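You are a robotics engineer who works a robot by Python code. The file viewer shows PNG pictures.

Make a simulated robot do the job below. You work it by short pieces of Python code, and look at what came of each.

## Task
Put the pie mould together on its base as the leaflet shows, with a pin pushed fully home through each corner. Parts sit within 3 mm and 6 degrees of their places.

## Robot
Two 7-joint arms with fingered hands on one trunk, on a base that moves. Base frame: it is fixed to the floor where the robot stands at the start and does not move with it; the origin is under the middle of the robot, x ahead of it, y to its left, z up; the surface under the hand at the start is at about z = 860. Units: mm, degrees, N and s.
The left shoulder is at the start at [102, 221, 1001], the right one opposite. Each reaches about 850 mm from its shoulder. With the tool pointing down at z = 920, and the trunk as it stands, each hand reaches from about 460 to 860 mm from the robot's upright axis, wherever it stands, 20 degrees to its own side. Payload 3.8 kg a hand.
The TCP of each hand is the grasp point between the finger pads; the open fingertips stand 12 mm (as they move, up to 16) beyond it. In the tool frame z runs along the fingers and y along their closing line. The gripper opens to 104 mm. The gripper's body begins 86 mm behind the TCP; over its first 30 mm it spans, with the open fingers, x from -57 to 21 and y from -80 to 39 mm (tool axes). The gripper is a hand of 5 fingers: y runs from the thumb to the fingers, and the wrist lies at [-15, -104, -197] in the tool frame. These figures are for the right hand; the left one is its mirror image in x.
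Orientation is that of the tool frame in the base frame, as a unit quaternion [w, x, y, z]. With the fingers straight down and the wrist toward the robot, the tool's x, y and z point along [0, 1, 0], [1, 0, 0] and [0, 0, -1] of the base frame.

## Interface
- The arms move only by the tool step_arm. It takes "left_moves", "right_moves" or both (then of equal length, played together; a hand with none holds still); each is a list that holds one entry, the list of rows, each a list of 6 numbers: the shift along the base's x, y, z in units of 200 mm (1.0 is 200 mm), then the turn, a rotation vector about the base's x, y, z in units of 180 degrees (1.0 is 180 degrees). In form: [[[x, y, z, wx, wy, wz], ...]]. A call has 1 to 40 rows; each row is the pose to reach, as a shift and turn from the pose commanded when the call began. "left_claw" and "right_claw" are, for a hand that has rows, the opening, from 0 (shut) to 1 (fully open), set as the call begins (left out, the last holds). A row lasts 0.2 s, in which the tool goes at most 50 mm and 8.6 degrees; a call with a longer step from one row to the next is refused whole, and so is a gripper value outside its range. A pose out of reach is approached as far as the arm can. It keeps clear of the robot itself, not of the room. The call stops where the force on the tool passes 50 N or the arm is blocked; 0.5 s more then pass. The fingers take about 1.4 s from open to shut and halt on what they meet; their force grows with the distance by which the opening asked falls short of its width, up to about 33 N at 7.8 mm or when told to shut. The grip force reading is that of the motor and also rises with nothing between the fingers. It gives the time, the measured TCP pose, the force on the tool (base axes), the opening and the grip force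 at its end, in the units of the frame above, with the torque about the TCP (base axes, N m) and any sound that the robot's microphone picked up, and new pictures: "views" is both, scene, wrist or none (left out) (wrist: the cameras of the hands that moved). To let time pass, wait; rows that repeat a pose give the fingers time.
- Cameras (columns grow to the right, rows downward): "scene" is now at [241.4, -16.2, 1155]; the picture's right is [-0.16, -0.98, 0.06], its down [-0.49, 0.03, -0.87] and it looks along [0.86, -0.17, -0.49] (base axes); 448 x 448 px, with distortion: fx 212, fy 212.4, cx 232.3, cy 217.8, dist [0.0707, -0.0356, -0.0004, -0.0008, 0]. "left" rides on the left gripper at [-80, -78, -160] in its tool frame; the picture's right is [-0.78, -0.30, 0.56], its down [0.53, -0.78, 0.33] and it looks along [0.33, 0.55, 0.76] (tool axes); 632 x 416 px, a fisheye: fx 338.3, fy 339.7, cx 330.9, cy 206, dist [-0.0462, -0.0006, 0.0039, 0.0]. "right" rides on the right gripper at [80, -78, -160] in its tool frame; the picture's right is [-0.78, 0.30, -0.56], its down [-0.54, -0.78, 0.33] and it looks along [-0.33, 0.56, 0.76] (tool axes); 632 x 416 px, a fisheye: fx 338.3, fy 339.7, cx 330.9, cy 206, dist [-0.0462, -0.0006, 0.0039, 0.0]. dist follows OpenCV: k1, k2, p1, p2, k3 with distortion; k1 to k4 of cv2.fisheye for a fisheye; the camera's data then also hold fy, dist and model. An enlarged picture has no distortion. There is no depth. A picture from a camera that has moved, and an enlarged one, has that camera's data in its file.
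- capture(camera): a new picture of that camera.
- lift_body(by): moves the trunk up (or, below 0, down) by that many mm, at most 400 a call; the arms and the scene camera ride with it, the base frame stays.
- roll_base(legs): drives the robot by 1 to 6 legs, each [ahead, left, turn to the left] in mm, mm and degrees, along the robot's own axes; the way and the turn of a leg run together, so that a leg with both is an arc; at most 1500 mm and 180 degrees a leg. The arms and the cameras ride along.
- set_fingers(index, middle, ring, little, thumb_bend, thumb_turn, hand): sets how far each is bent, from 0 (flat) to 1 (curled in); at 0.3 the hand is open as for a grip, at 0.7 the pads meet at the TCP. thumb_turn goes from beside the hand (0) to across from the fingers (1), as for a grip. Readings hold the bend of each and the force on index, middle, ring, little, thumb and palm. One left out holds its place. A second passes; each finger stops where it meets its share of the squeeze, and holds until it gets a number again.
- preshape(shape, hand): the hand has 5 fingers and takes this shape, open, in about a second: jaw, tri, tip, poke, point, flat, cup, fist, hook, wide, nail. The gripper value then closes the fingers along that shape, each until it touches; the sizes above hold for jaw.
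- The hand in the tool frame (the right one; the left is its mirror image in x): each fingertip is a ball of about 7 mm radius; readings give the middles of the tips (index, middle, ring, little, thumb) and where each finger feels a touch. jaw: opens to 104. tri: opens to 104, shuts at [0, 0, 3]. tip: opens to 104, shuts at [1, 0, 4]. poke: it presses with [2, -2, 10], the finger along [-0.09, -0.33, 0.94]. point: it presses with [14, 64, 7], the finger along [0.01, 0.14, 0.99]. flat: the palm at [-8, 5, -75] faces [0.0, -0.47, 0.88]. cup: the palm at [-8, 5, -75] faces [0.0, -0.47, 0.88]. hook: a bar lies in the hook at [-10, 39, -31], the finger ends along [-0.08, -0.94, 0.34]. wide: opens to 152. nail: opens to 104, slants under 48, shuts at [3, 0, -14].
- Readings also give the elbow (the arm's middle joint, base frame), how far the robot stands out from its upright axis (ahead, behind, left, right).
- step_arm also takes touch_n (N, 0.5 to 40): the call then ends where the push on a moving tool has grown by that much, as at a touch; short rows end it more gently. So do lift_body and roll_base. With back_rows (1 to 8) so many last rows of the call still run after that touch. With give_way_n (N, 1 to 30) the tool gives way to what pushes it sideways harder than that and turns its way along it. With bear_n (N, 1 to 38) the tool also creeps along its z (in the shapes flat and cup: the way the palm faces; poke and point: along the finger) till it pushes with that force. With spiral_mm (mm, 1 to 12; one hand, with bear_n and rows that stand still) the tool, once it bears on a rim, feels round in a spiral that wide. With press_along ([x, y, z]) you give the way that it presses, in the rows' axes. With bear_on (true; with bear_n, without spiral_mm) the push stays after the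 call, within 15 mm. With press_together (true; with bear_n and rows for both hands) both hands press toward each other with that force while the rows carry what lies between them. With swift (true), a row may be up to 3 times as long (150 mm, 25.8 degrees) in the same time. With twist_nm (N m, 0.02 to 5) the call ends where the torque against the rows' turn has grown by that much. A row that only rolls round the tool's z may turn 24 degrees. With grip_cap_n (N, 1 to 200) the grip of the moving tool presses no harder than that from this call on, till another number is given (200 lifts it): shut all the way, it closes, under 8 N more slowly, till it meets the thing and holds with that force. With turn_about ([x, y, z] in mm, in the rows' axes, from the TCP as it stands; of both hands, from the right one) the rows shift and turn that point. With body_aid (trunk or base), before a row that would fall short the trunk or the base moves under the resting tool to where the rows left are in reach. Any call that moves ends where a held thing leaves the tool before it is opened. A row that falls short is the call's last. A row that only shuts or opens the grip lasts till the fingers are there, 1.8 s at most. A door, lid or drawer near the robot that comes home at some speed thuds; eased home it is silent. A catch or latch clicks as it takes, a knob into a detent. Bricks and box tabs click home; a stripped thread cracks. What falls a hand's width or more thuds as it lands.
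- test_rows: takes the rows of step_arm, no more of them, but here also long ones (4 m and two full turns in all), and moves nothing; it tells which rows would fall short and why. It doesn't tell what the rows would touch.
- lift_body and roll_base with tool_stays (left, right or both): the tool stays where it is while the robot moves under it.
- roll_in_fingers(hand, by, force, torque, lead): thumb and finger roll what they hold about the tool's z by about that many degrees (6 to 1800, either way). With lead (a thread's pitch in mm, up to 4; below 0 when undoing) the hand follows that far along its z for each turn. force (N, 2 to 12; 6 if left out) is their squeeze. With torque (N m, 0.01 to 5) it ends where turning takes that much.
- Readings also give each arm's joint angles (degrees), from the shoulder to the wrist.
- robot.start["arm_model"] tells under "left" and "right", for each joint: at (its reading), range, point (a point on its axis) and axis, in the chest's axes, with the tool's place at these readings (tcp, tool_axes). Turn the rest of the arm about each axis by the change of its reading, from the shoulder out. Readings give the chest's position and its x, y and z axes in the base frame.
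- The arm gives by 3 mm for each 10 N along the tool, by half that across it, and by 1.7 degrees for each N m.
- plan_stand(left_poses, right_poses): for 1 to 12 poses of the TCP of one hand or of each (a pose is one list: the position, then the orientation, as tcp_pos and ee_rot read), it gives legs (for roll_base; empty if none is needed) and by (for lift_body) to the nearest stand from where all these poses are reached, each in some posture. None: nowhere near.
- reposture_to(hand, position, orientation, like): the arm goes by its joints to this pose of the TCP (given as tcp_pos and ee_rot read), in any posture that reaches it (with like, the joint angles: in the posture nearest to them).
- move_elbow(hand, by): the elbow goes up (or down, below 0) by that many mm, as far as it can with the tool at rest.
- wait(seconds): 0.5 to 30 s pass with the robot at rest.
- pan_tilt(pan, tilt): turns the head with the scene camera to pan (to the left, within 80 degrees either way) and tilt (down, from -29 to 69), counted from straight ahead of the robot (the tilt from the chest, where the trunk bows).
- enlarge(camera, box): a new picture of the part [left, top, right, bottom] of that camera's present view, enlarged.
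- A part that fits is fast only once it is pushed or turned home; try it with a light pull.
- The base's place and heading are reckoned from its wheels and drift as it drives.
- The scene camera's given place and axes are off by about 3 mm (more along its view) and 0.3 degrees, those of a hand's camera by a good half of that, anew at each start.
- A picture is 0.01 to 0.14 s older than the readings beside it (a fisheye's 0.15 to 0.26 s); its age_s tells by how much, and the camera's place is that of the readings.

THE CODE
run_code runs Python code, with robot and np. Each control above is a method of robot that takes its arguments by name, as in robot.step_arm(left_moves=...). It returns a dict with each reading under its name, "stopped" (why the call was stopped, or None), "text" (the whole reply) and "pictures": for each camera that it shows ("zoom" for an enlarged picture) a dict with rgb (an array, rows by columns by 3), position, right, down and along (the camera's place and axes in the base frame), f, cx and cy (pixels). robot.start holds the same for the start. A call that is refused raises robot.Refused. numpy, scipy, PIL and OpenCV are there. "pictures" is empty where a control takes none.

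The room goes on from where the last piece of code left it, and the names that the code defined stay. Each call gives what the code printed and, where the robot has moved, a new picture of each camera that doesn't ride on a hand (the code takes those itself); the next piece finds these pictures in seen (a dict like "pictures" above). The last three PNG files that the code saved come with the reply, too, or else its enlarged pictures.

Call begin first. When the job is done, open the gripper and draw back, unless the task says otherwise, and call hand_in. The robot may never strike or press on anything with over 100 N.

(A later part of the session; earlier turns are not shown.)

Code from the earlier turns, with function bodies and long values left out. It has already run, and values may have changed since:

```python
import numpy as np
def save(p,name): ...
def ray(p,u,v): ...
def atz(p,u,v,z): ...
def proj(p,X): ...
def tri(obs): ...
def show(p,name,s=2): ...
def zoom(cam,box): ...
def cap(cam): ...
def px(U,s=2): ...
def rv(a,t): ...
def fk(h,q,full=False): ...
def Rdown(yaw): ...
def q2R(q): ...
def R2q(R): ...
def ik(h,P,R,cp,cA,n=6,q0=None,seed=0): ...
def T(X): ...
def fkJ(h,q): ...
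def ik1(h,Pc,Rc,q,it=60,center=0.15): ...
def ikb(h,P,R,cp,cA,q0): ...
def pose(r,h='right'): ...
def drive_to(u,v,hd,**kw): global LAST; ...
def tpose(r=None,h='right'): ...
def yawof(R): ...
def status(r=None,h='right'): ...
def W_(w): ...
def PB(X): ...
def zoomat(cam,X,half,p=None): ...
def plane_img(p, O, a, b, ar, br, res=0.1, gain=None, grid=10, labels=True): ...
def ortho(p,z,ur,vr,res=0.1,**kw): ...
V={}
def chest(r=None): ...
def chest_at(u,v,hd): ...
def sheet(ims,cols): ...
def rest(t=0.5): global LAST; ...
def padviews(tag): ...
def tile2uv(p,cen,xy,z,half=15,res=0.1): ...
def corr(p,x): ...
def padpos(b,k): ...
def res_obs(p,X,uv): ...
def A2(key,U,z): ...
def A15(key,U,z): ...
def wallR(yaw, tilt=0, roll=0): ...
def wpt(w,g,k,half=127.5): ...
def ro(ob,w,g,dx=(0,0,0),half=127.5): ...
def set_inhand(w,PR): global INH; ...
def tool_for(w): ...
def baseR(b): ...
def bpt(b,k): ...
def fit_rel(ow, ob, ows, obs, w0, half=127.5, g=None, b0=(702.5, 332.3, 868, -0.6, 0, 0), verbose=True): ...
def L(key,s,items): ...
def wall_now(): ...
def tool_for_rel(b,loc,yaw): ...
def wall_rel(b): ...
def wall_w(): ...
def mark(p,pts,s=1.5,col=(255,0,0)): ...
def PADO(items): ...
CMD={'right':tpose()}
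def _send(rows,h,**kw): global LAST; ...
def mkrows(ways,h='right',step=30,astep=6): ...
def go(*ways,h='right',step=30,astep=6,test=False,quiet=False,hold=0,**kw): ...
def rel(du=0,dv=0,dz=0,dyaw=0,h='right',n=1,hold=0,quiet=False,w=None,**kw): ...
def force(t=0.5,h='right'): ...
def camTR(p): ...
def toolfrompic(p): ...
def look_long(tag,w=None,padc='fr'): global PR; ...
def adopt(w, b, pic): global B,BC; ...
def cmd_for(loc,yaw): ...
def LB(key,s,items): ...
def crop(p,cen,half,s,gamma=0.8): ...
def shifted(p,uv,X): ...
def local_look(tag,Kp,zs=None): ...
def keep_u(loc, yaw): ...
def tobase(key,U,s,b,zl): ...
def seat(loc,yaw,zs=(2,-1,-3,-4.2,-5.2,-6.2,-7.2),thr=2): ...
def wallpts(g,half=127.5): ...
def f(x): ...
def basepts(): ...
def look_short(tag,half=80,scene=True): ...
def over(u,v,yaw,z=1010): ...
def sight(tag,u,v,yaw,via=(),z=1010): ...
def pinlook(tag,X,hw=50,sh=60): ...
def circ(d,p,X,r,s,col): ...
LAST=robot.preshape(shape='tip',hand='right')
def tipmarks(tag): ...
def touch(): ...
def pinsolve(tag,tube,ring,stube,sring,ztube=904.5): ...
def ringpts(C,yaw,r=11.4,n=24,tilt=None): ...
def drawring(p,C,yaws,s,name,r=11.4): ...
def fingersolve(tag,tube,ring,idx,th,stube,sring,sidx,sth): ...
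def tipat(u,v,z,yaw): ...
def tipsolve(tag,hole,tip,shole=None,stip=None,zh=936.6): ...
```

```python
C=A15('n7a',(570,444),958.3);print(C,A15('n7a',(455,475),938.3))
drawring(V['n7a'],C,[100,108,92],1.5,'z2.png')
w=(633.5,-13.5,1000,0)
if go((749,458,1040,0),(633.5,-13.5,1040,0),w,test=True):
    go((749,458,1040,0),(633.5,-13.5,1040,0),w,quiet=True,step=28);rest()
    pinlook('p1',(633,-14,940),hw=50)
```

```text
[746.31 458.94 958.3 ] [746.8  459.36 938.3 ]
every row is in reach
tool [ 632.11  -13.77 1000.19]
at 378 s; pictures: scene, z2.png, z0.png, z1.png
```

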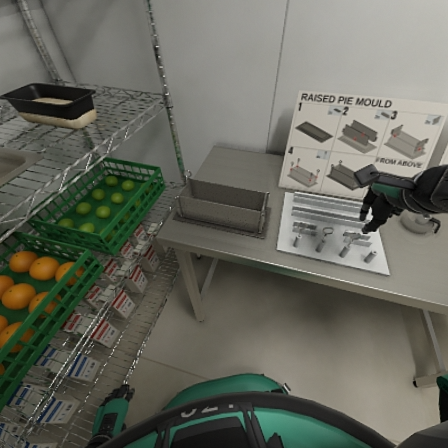

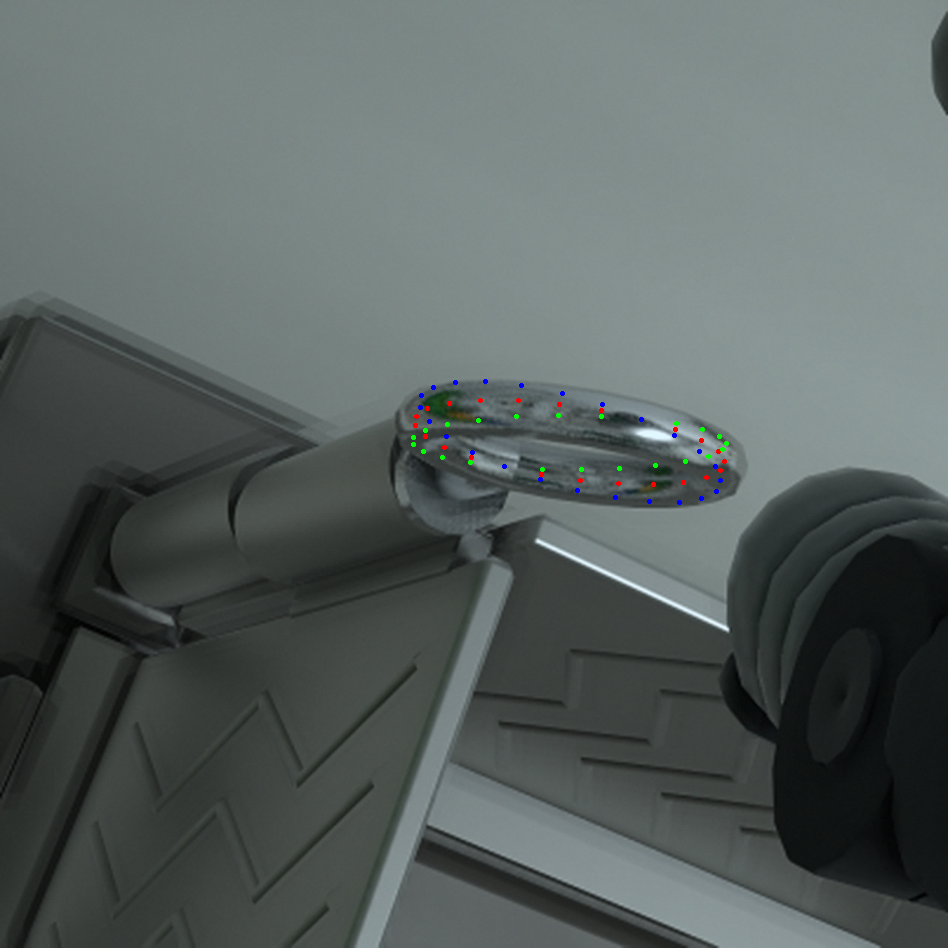

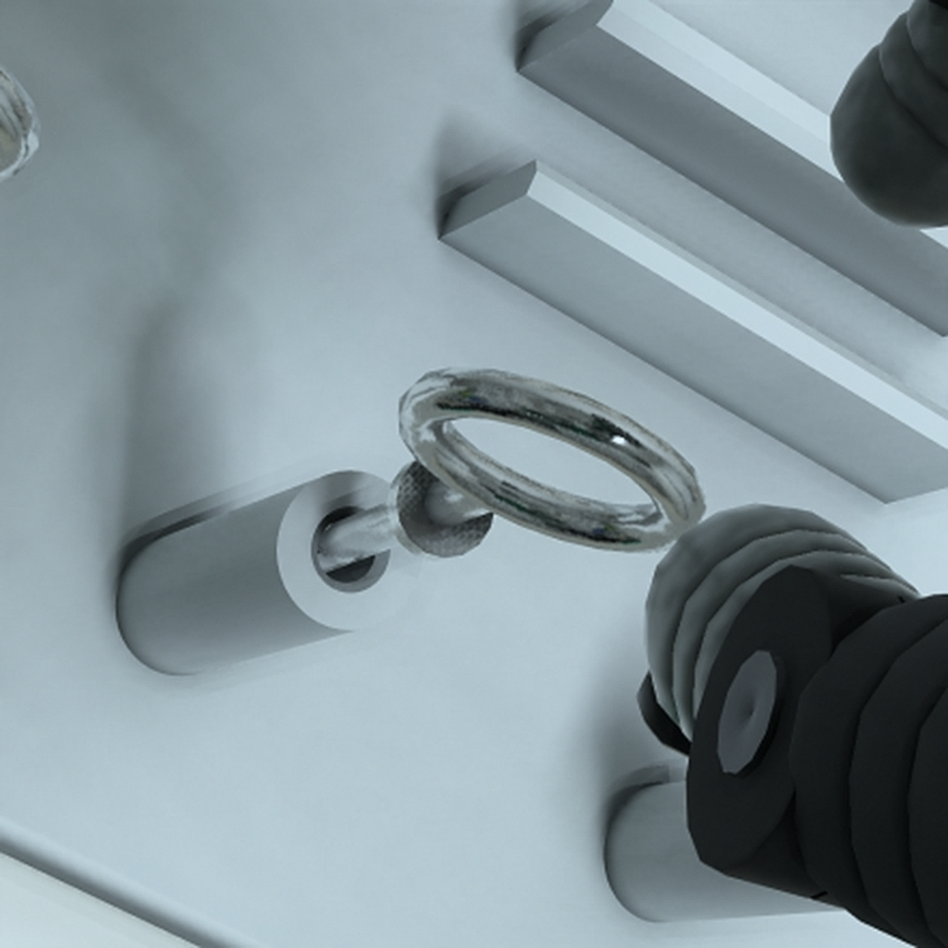

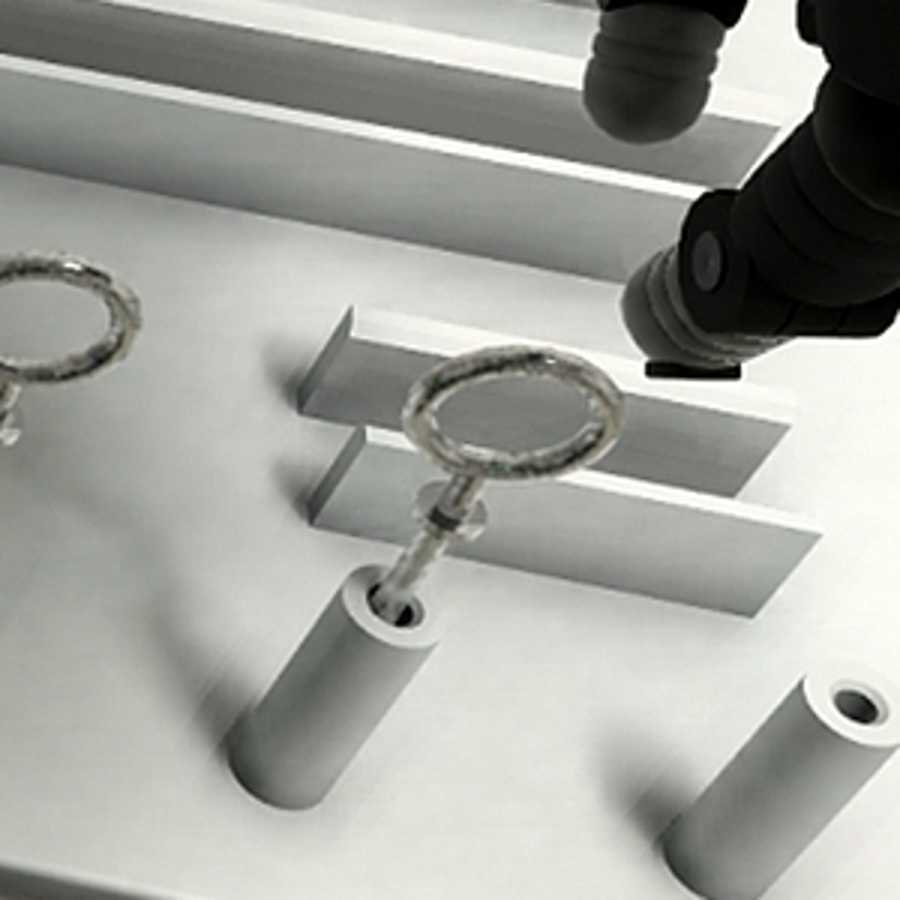

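```python
X3,s=pinsolve('p1',(351,550),(552,458),(394,605),(515,412))
PIN2=np.array([-1.0,-1.5,8.5])
def approach(tag,X,yaw):
    Pt,Rtl=toolfrompic(V[tag]);P0=CMD['right'][0].copy()
    off=P0-Pt;print('cmd-pic',off)
    tgt=np.array([X[0],X[1],948.0])-Rdown(yaw)@PIN2+off*np.array([1,1,0.5]);print('target',tgt);return tgt
tg=approach('p1',X3,-10)
go((tg[0],tg[1],990,-10),quiet=True)
go((*tg,-10),step=8,hold=1,touch_n=3)
rest()
pinlook('p2',(633,-14,945),hw=55)
```

```text
tube [630.1  -17.17 904.5 ] ring tri [631.57 -16.02 946.54] [0.13, 0.13] ring@947.2 [631.35 -15.63 947.2 ] scene@947.2 [630.96 -15.81 947.2 ]
cmd-pic [ 1.39  0.27 -0.19]
target [634.61 -15.03 956.4 ]
P [633.07 -14.8  956.7 ] yaw -10.21 zax [  0.41  -0.04 -57.3 ] F [ 0.16 -0.15 -0.4 ] M [ 0.   -0.01  0.  ] w 25.0 gf 0.0 stop None
   q [85.4, 96.9, -97.1, 139.5, 40.8, -73.8, 86.8] elb [ 378.67 -297.9  1217.9 ] ff [0.1, 0.1, 0.0, 0.0, 0.1, 0.1]
tool [634.03 -14.58 957.97]
at 381 s; pictures: scene, z0.png, z1.png
```

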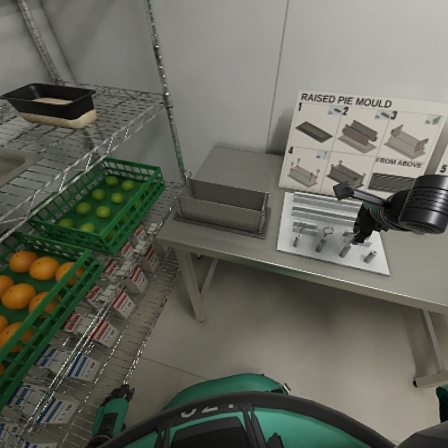

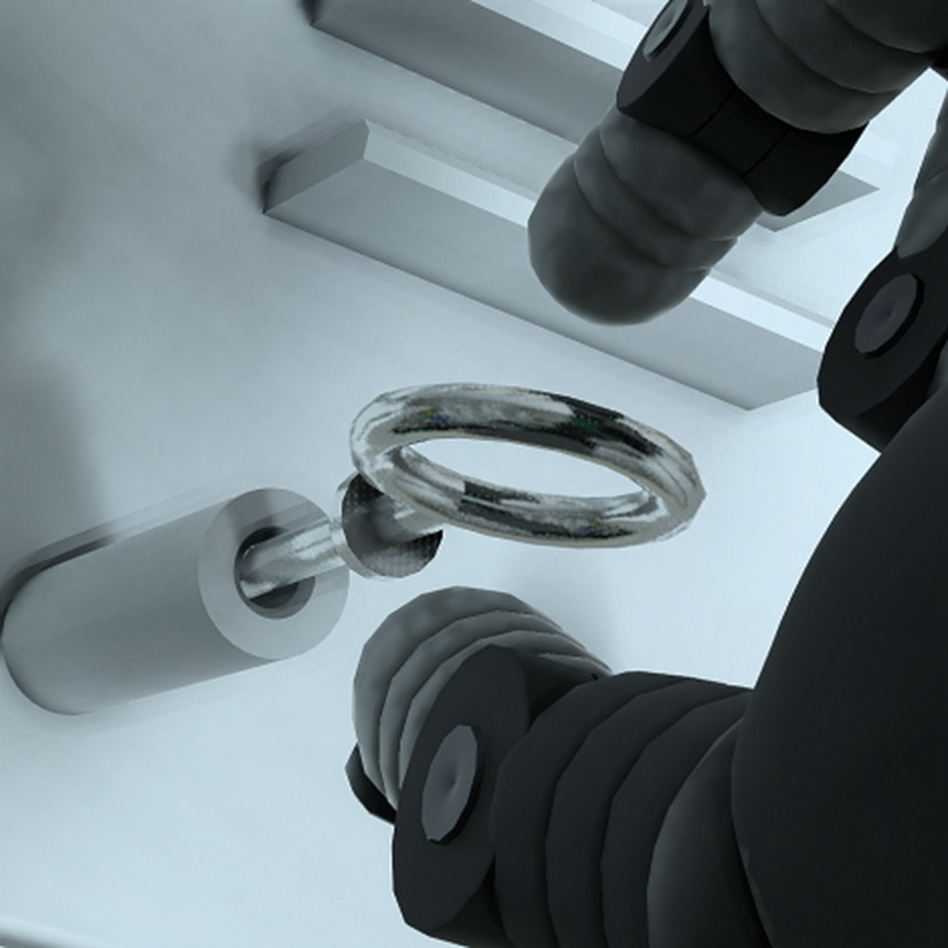

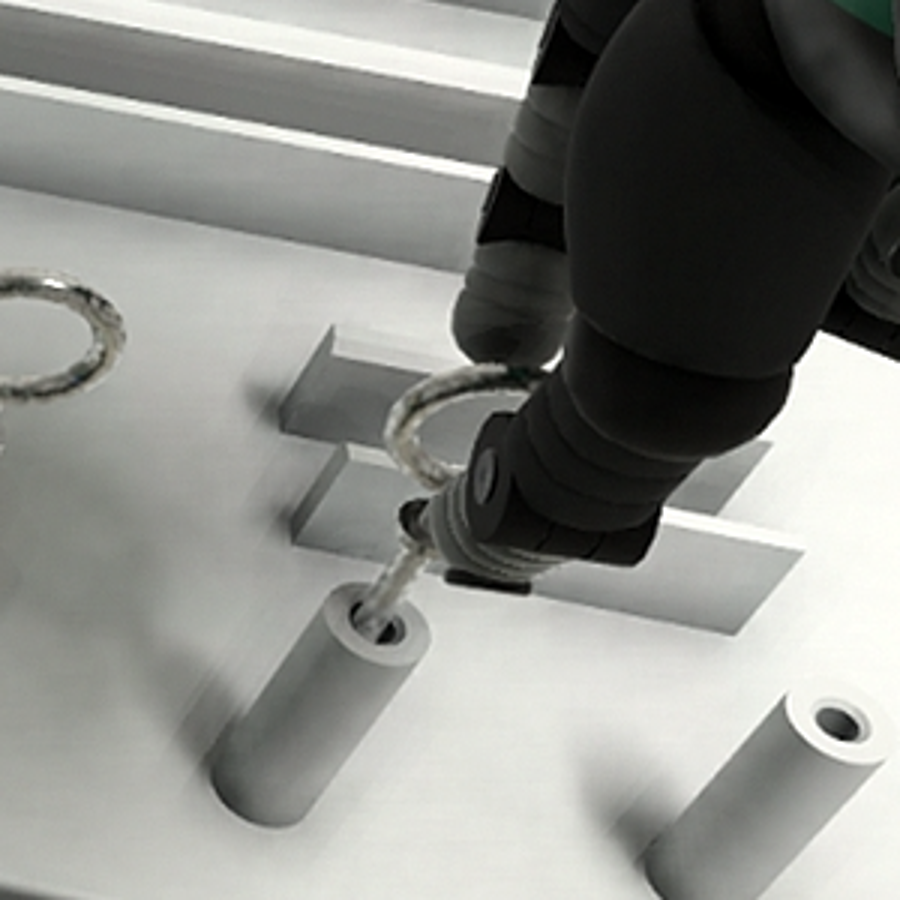

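```python
rel(-0.5,0,-1.4,n=1,hold=1,quiet=True)
rel(0,0,0,n=1,hold=7,right_claw=0.0,grip_cap_n=5)
print(touch(),LAST['right_fingertips'])
rel(0,0,25,n=5,hold=1,quiet=True)
force()
pinlook('p3',(633,-14,945),hw=60)
```

```text
P [634.07 -14.32 955.1 ] yaw -10.21 zax [  0.41  -0.04 -57.3 ] F [-0.2   0.25  0.2 ] M [0.02 0.03 0.  ] w 0.0 gf 4.7 stop None
   q [85.2, 96.7, -97.3, 139.4, 40.5, -73.6, 87.1] elb [ 380.26 -298.7  1219.1 ] ff [0.0, 0.0, 0.0, 0.0, 0.0, 0.0]
[] [[2.3, 0.9, 2.8], [-8.4, -3.4, -55.7], [-24.2, -6.4, -62.7], [-36.3, -5.4, -68.3], [0.6, -8.6, 3.3]]
   mean F [-0.27 -0.16 -0.13] M [-0.01  0.02 -0.01] z 981.8 []
tool [633.27 -14.61 981.59]
at 386 s; pictures: scene, z0.png, z1.png
```

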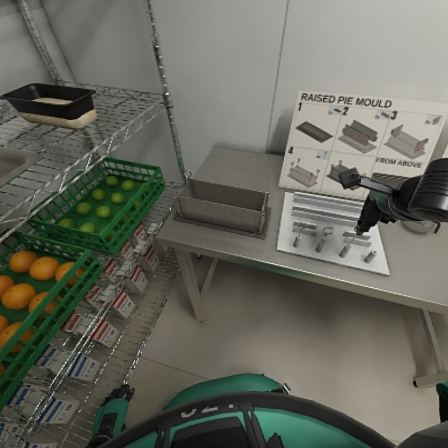

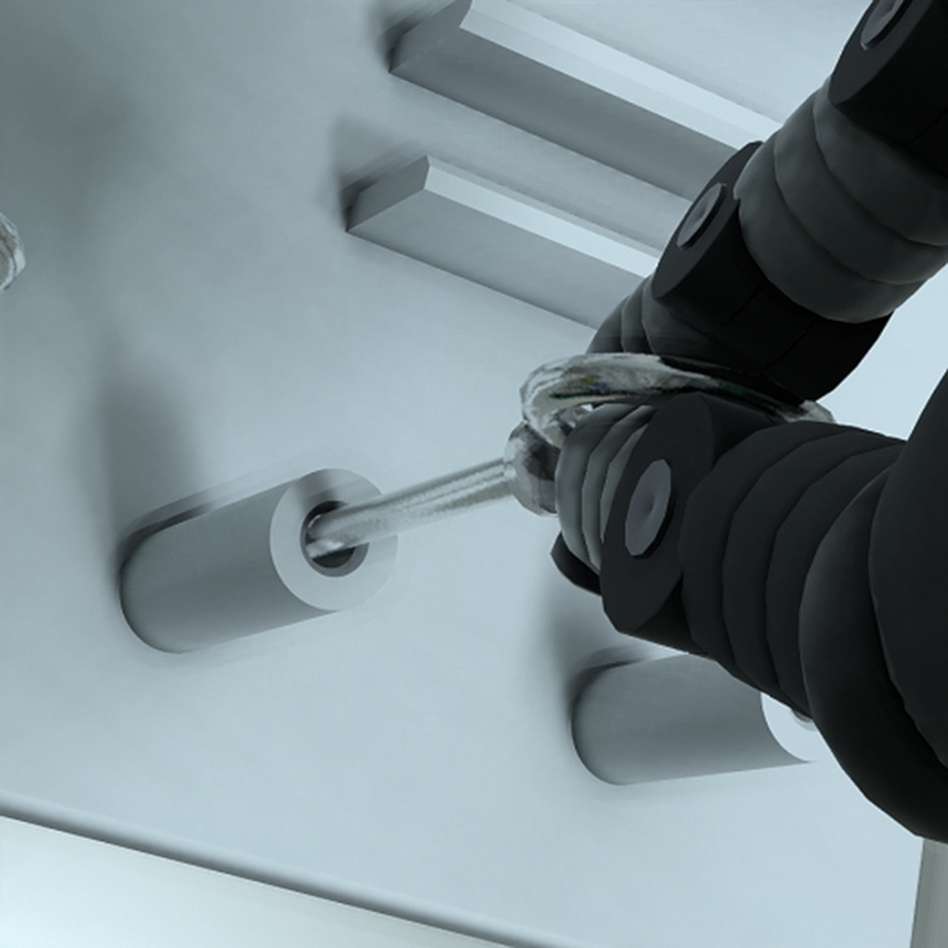

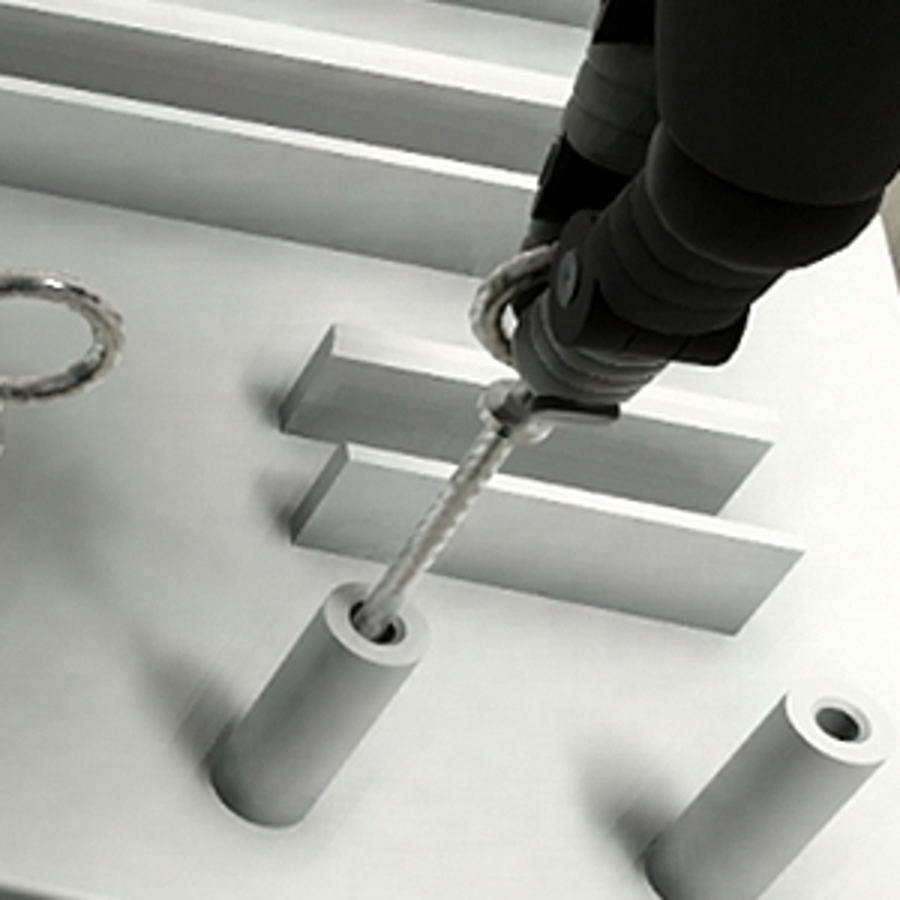

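```python
TIP=np.array([-0.3,-1.9,90.6])
P0=CMD['right'][0].copy()
w=tipat(656.0,459.0,985,-15)
if go((P0[0],P0[1],1076,-10),w,tipat(656,459,868,-15),test=True,step=30):
    go((P0[0],P0[1],1010,-10),step=5,quiet=True)
    go((P0[0],P0[1],1076,-10),step=14,quiet=True)
    go(w,step=18,hold=2,quiet=True)
    go(tipat(656.0,459.0,957,-15),step=7,hold=1)
    rest(1.5)
    pinlook('q1',(656,459,948),hw=45)
```

```text
every row is in reach
P [ 658.25  459.69 1046.8 ] yaw -14.87 zax [  0.23   0.26 -57.3 ] F [0.95 0.04 0.5 ] M [ 0.    0.02 -0.01] w 0.0 gf 5.4 stop None
   q [95.7, -6.1, -90.0, 56.3, 55.1, -97.2, 98.7] elb [ 499.13  145.7  1238.5 ] ff [0.0, 0.0, 0.0, 0.0, 0.1, 0.0]
tool [ 658.3   460.18 1047.37]
at 398 s; pictures: scene, z0.png, z1.png
```

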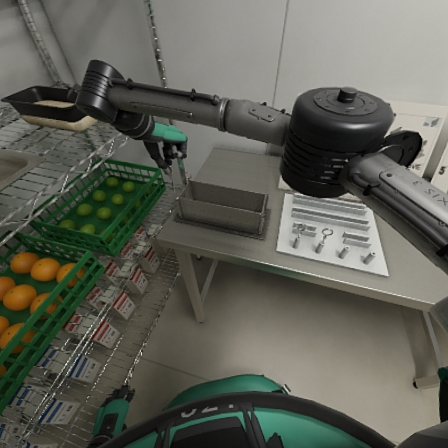

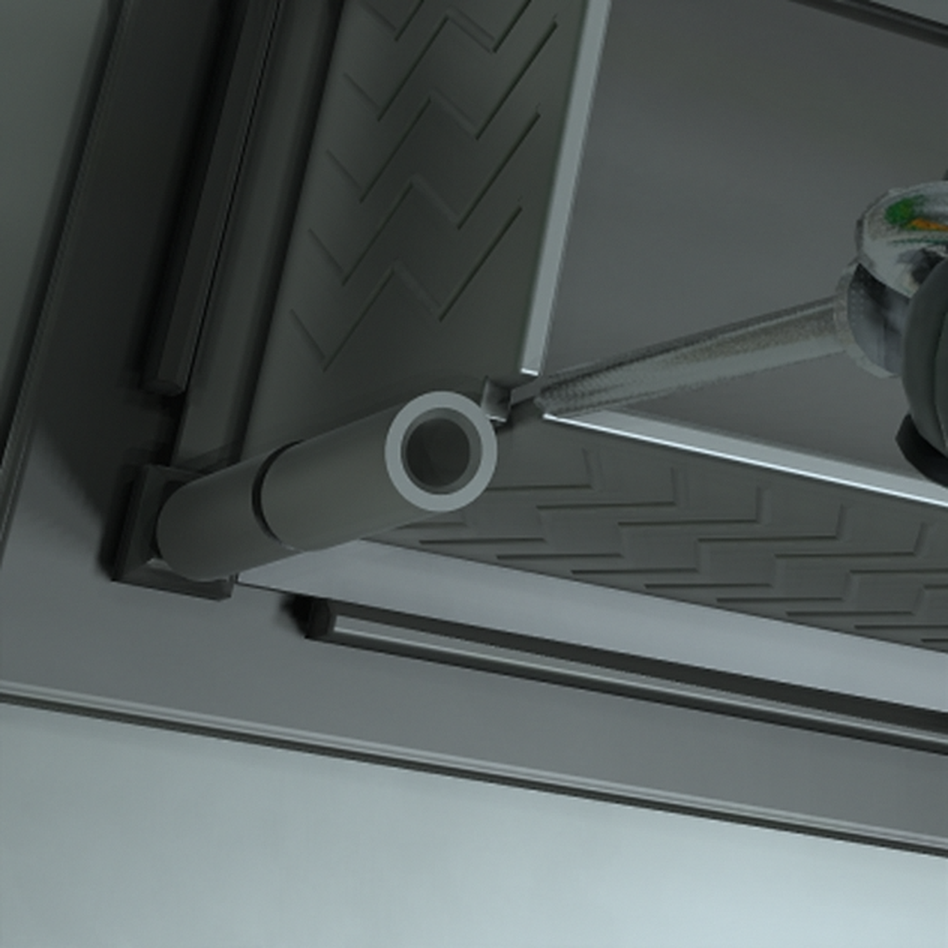

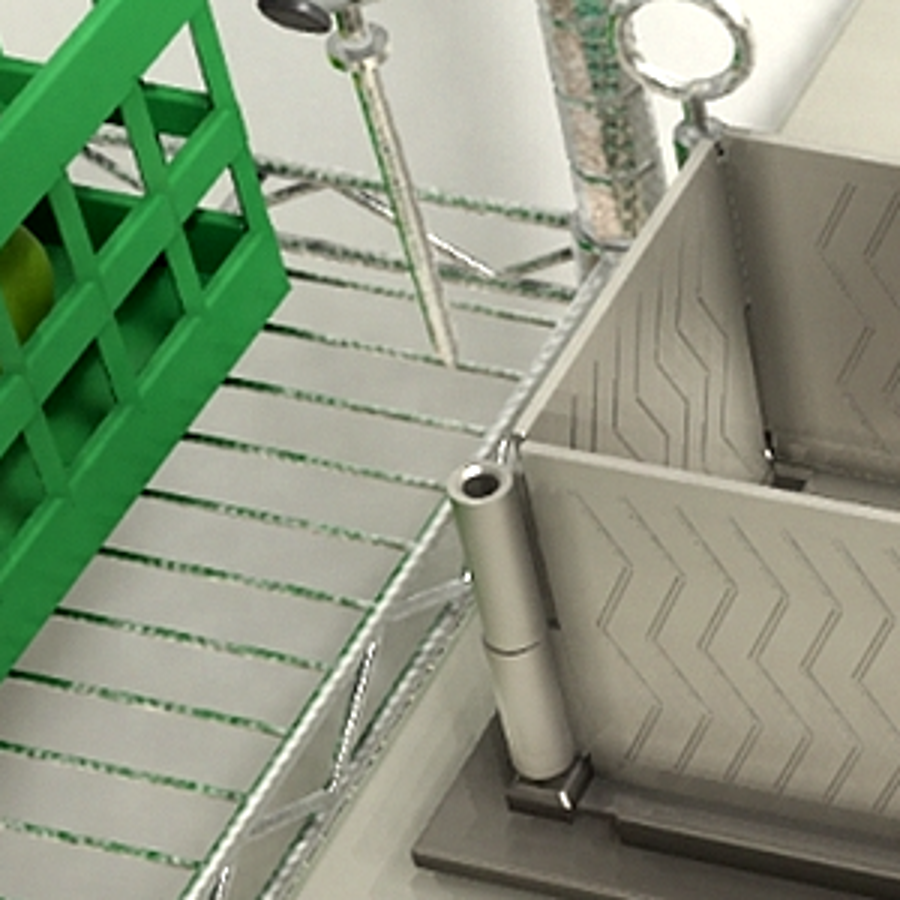

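```python
tipsolve('q1',(440,451),(534,403),(480,484),(455,371))
p=V['q1'];print('cam',T(p['position']))
pts={}
for z in (1000,1050,1100):
    for v in (620,660):
        pts[f'{v},{z}']=(760,v,z)
im=mark(p,pts,1.5);im.save('z0.png')
ps=cap('scene');z=zoom('scene',[0,40,160,200]);show(z,'z1.png',2)
```

```text
hole [656.4  460.38 936.6 ] | tip(mono) rel [ 1.42 -0.18 20.16] tool [-0.51 -0.73 90.6 ] | model rel [ 0.34  0.32 20.16]
tip(stereo) rel [ 1.12  0.54 22.52] [0.27, 0.27] tool [ 0.12 -1.2  88.25]
cam [ 602.56  556.87 1207.2 ]
{'620,1000': (186, 127), '660,1000': (125, 104), '620,1050': (198, 55), '660,1050': (128, 31)}
at 398 s; pictures: z0.png, z1.png
```

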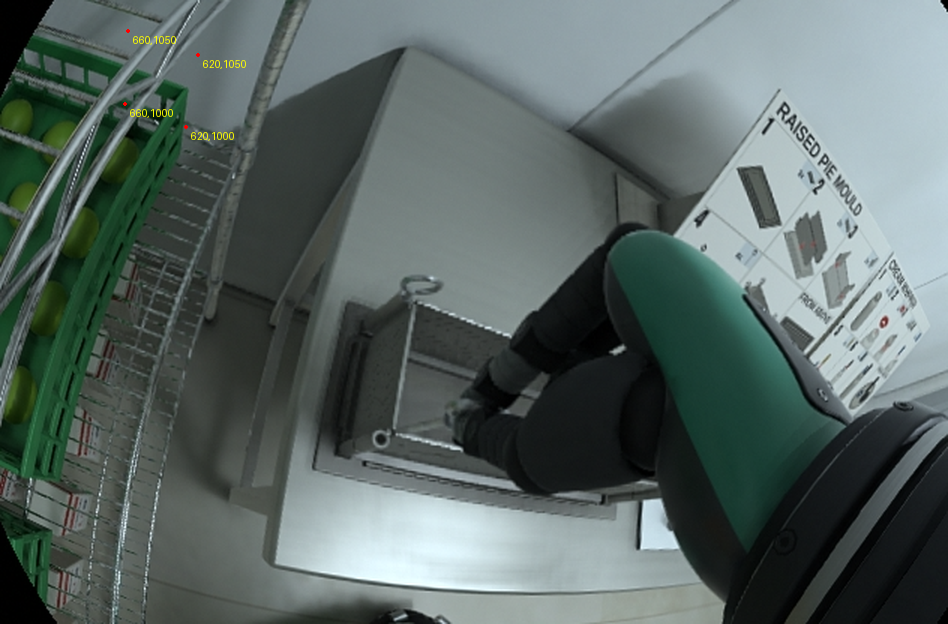

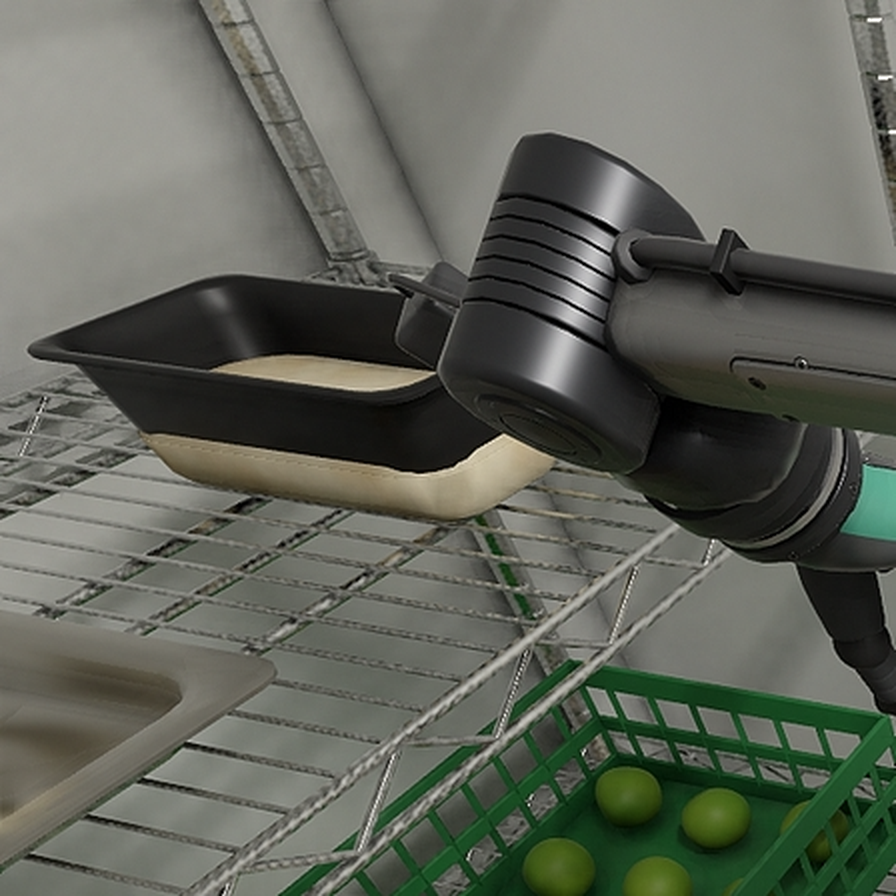

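```python
rel(-1.2,-0.1,-17,n=4,hold=1)
rest(1.0)
pinlook('q2',(656,460,940),hw=35)
```

```text
P [ 655.59  460.5  1030.5 ] yaw -14.87 zax [  0.23   0.26 -57.3 ] F [ 0.19  0.07 -1.2 ] M [-0.02 -0.02  0.02] w 0.0 gf 5.0 stop None
   q [94.0, -6.0, -90.6, 56.9, 54.1, -96.5, 99.8] elb [ 503.36  146.12 1229.5 ] ff [0.1, 0.1, 0.0, 0.0, 0.0, 0.0]
tool [ 656.68  459.17 1030.62]
at 400 s; pictures: scene, z0.png, z1.png
```

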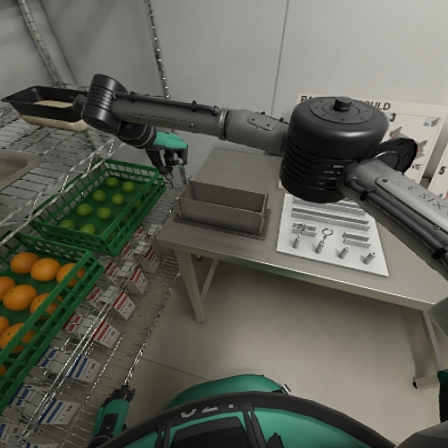

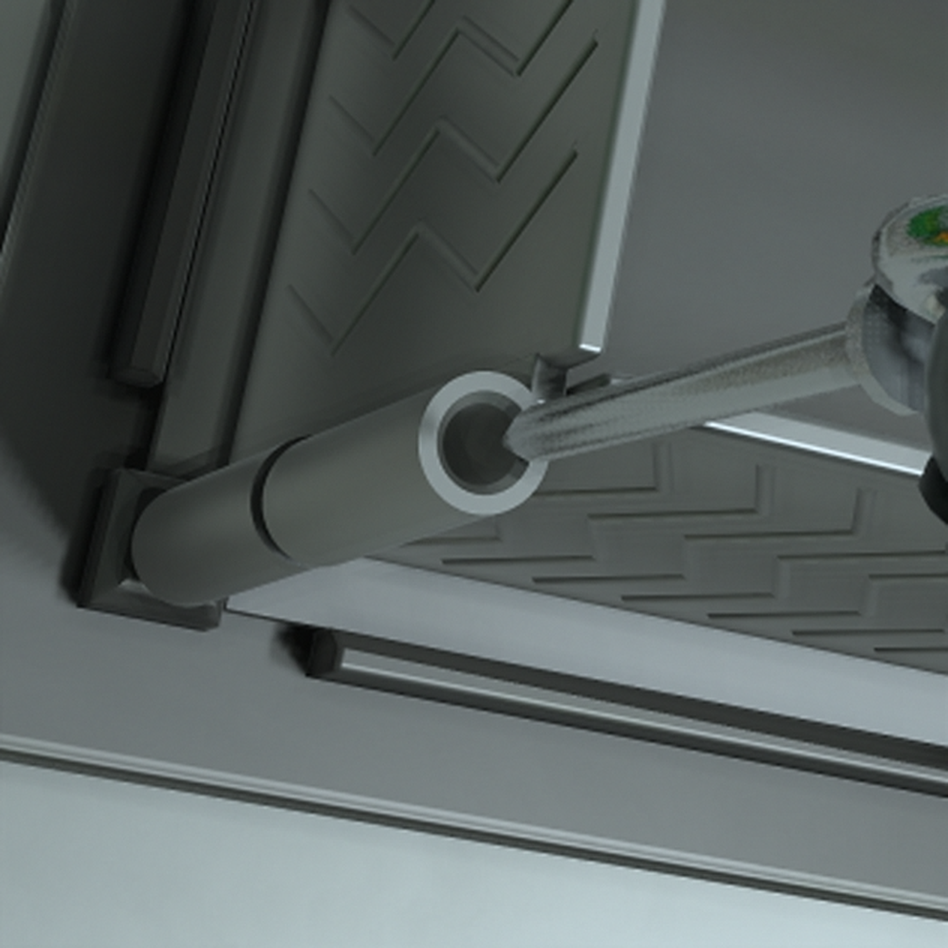

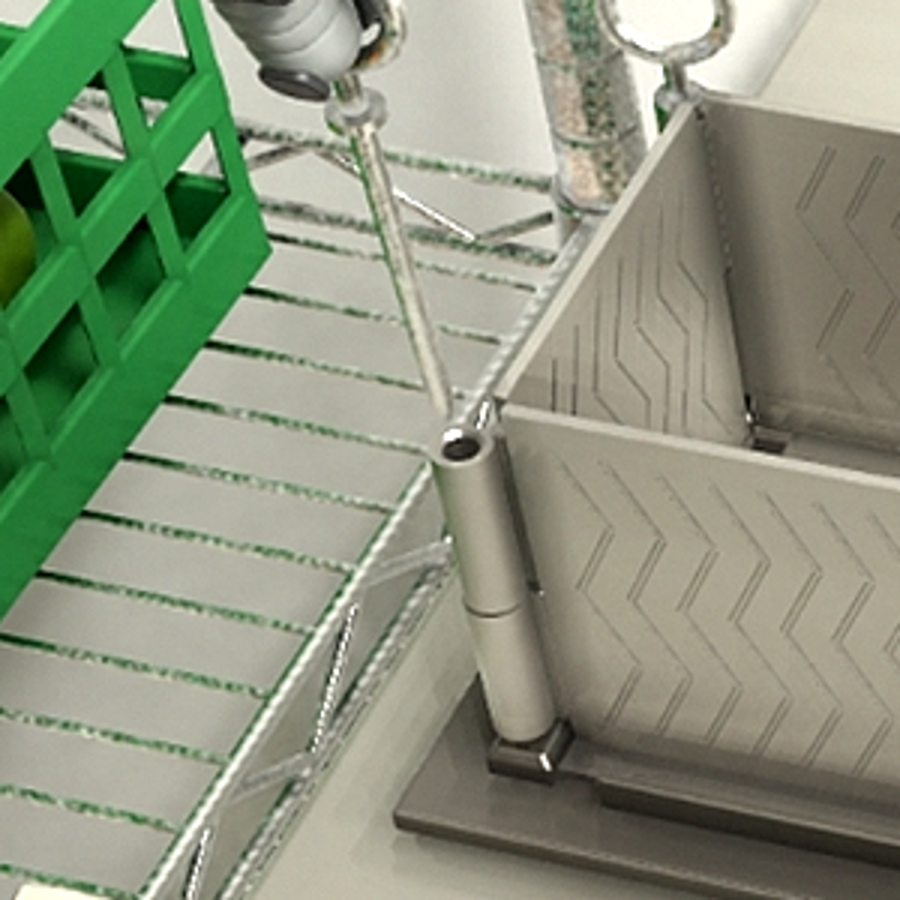

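```python
tipsolve('q2',(485,442),(503,441),(461,446),(451,424))
rel(0.3,0,-28,n=9,hold=1,touch_n=3)
force()
pinlook('q3',(656,460,945),hw=45)
```

```text
hole [656.92 459.33 936.6 ] | tip(mono) rel [-0.41 -0.07  3.41] tool [-0.47 -0.49 90.6 ] | model rel [-1.73  0.46  3.41]
tip(stereo) rel [-0.69  0.51  5.13] [0.12, 0.12] tool [ 0.02 -0.9  88.88]
P [ 657.15  458.63 1002.7 ] yaw -14.87 zax [  0.23   0.26 -57.3 ] F [-0.04  0.09  0.6 ] M [-0.02  0.02  0.  ] w 0.0 gf 4.9 stop None
   q [91.2, -6.0, -91.7, 56.7, 52.4, -94.6, 101.0] elb [ 504.24  143.78 1214.  ] ff [0.0, 0.1, 0.1, 0.0, 0.0, 0.0]
   mean F [ 0.14  0.02 -0.21] M [ 0.03 -0.03 -0.03] z 1003.1 []
tool [ 657.02  458.88 1003.55]
at 403 s; pictures: scene, z0.png, z1.png
```

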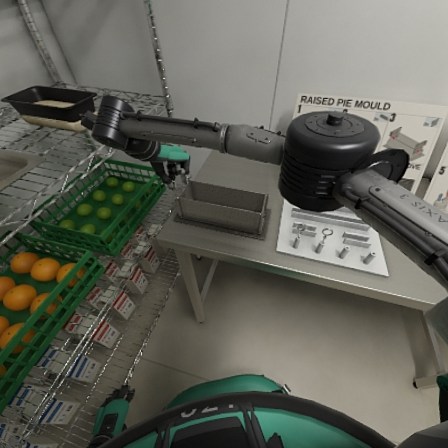

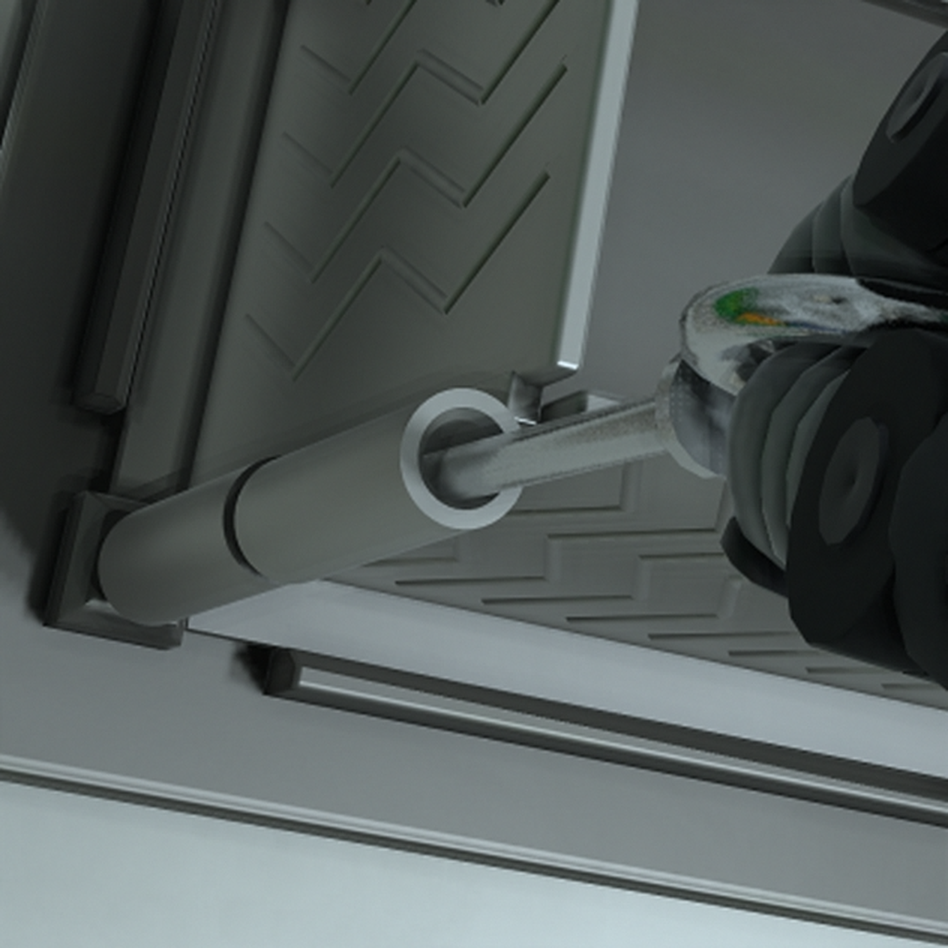

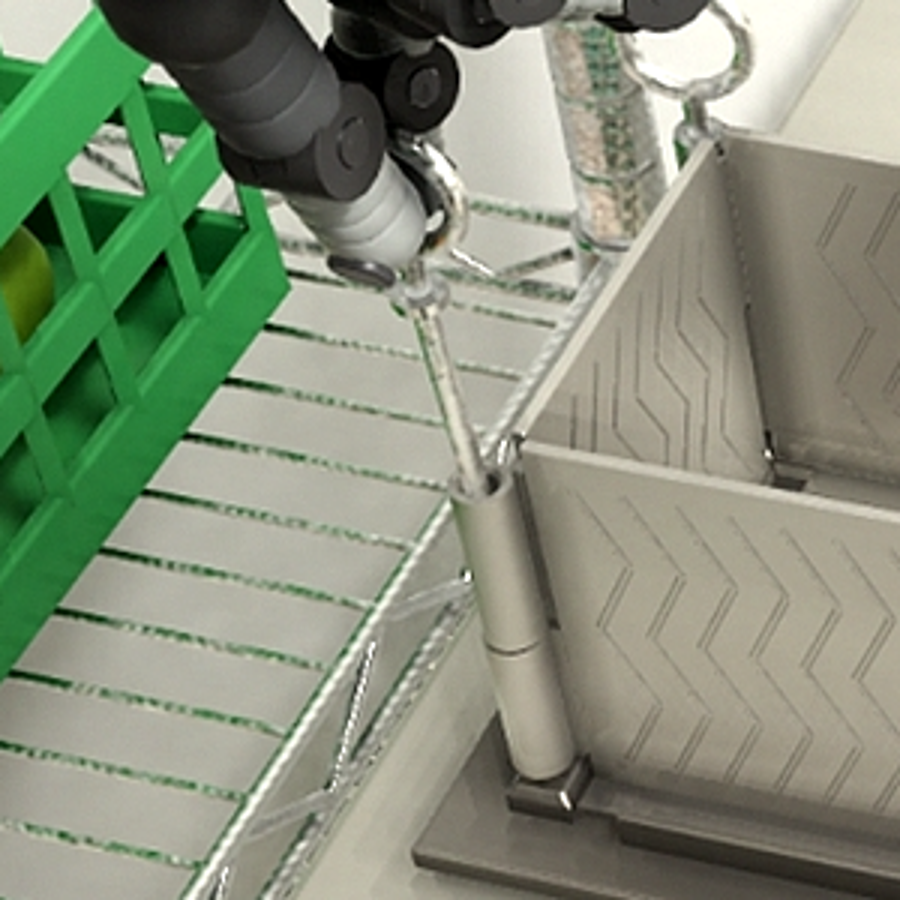

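```python
def home():
    z=CMD['right'][0][2]
    rel(0,0,965-z,n=12,hold=1,touch_n=3,quiet=True);F=force()
    if LAST['stopped'] or F[2]>2 or CMD['right'][0][2]>967: print('early stop',CMD['right'][0]);return False
    for i in range(8):
        rel(0,0,-1.5,n=2,hold=1,quiet=True);F=force()
        if F[2]>3.3 or LAST['stopped']: break
    print(CMD['right'][0]);return True
rel(0.4,0,0,quiet=True)
home()
pinlook('q4',(656,460,940),hw=45)
```

```text
mean F [0.3  0.27 0.37] M [0.01 0.01 0.01] z 962.8 []
   mean F [ 0.22 -0.09  0.06] M [ 0.   -0.01 -0.03] z 963.7 []
   mean F [ 0.25 -0.    0.24] M [-0.02 -0.03 -0.02] z 961.5 []
   mean F [ 0.62 -0.36  1.09] M [-0.01  0.02 -0.01] z 961.1 []
   mean F [ 0.37 -0.1   2.64] M [0.03 0.04 0.04] z 960.7 []
   mean F [-0.1   0.12  4.38] M [0.01 0.05 0.  ] z 959.3 []
[657.41 458.7  957.5 ]
tool [655.81 458.73 961.49]
at 413 s; pictures: scene, z0.png, z1.png
```

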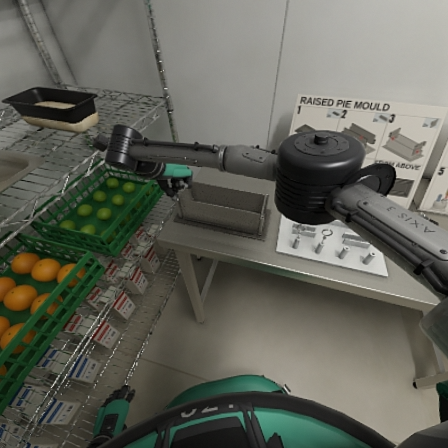

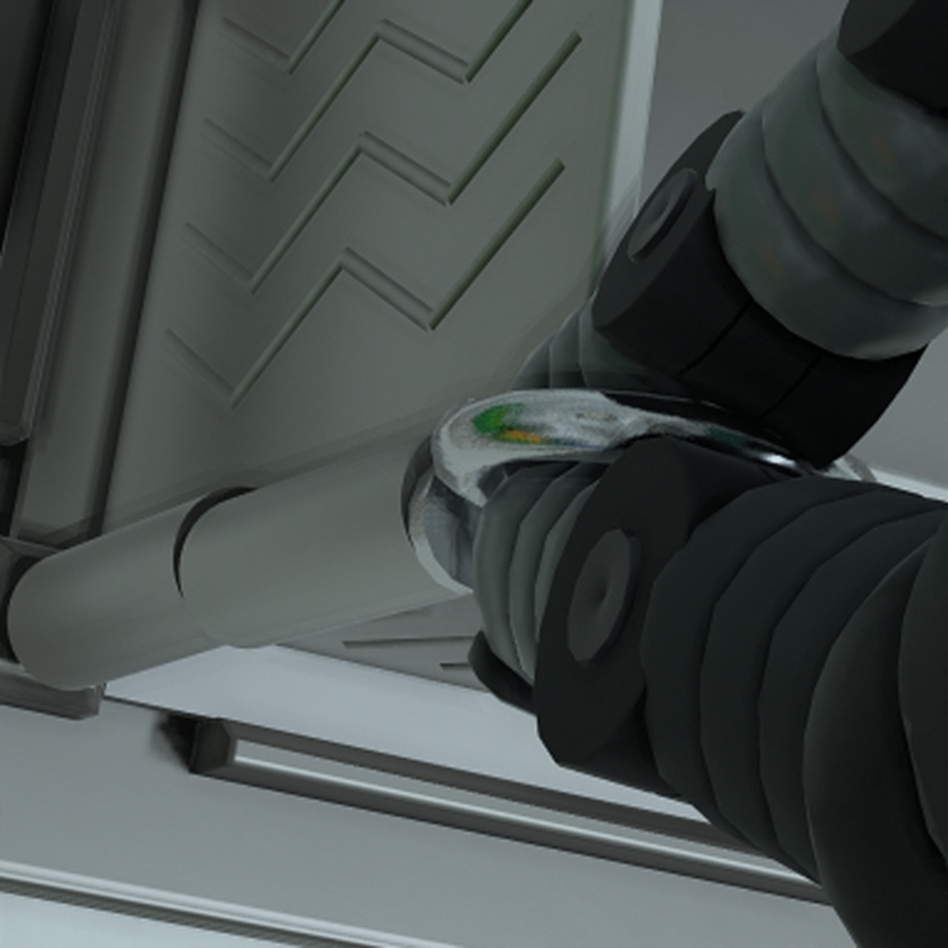

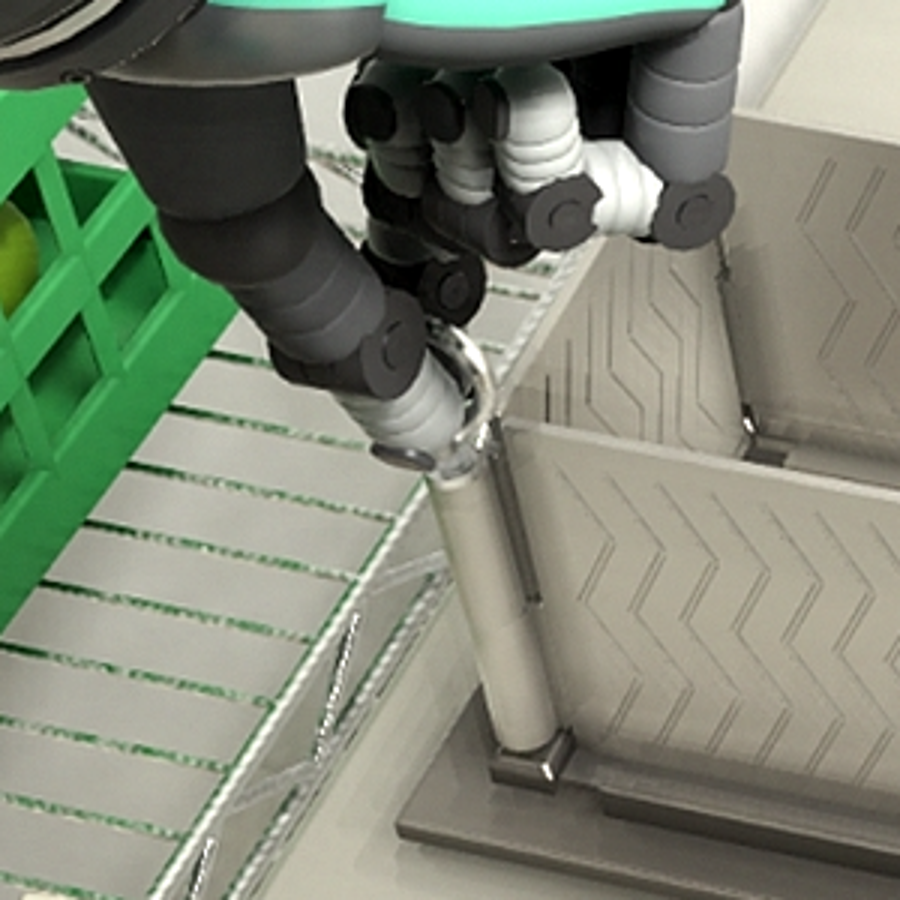

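```python
def release(tag,X,dyaw=0):
    rel(0,0,964-CMD['right'][0][2],n=2,hold=1,quiet=True)
    if dyaw: rel(0,0,0,dyaw,n=2,hold=1,quiet=True)
    rel(0,0,0,n=1,hold=4,right_claw=0.22,quiet=True)
    rel(0,0,50,n=5,hold=1);rest()
    pinlook(tag,X,hw=45)
release('q5',(656,460,945),-3)
show(V['q5a'],'z2.png',1.5)
w=(634.5,46,1000,-10)
P0=CMD['right'][0].copy()
if go((P0[0],P0[1],1040,-15),(634.5,46,1040,-10),w,test=True):
    go((P0[0],P0[1],1040,-15),(634.5,46,1040,-10),w,quiet=True,step=28);rest()
    pinlook('r1',(633,46,940),hw=50)
```

```text
P [ 656.75  459.12 1014.5 ] yaw -17.74 zax [  0.24  -0.07 -57.3 ] F [ 0.87 -0.31 -0.6 ] M [ 0.05  0.02 -0.05] w 23.4 gf 0.1 stop None
   q [91.6, -7.9, -90.5, 53.6, 52.1, -96.8, 101.4] elb [ 496.71  151.83 1221.8 ] ff [0.1, 0.0, 0.1, 0.1, 0.0, 0.0]
tool [ 657.32  458.37 1014.97]
every row is in reach
tool [ 634.     45.69 1000.99]
at 423 s; pictures: scene, z2.png, z0.png, z1.png
```

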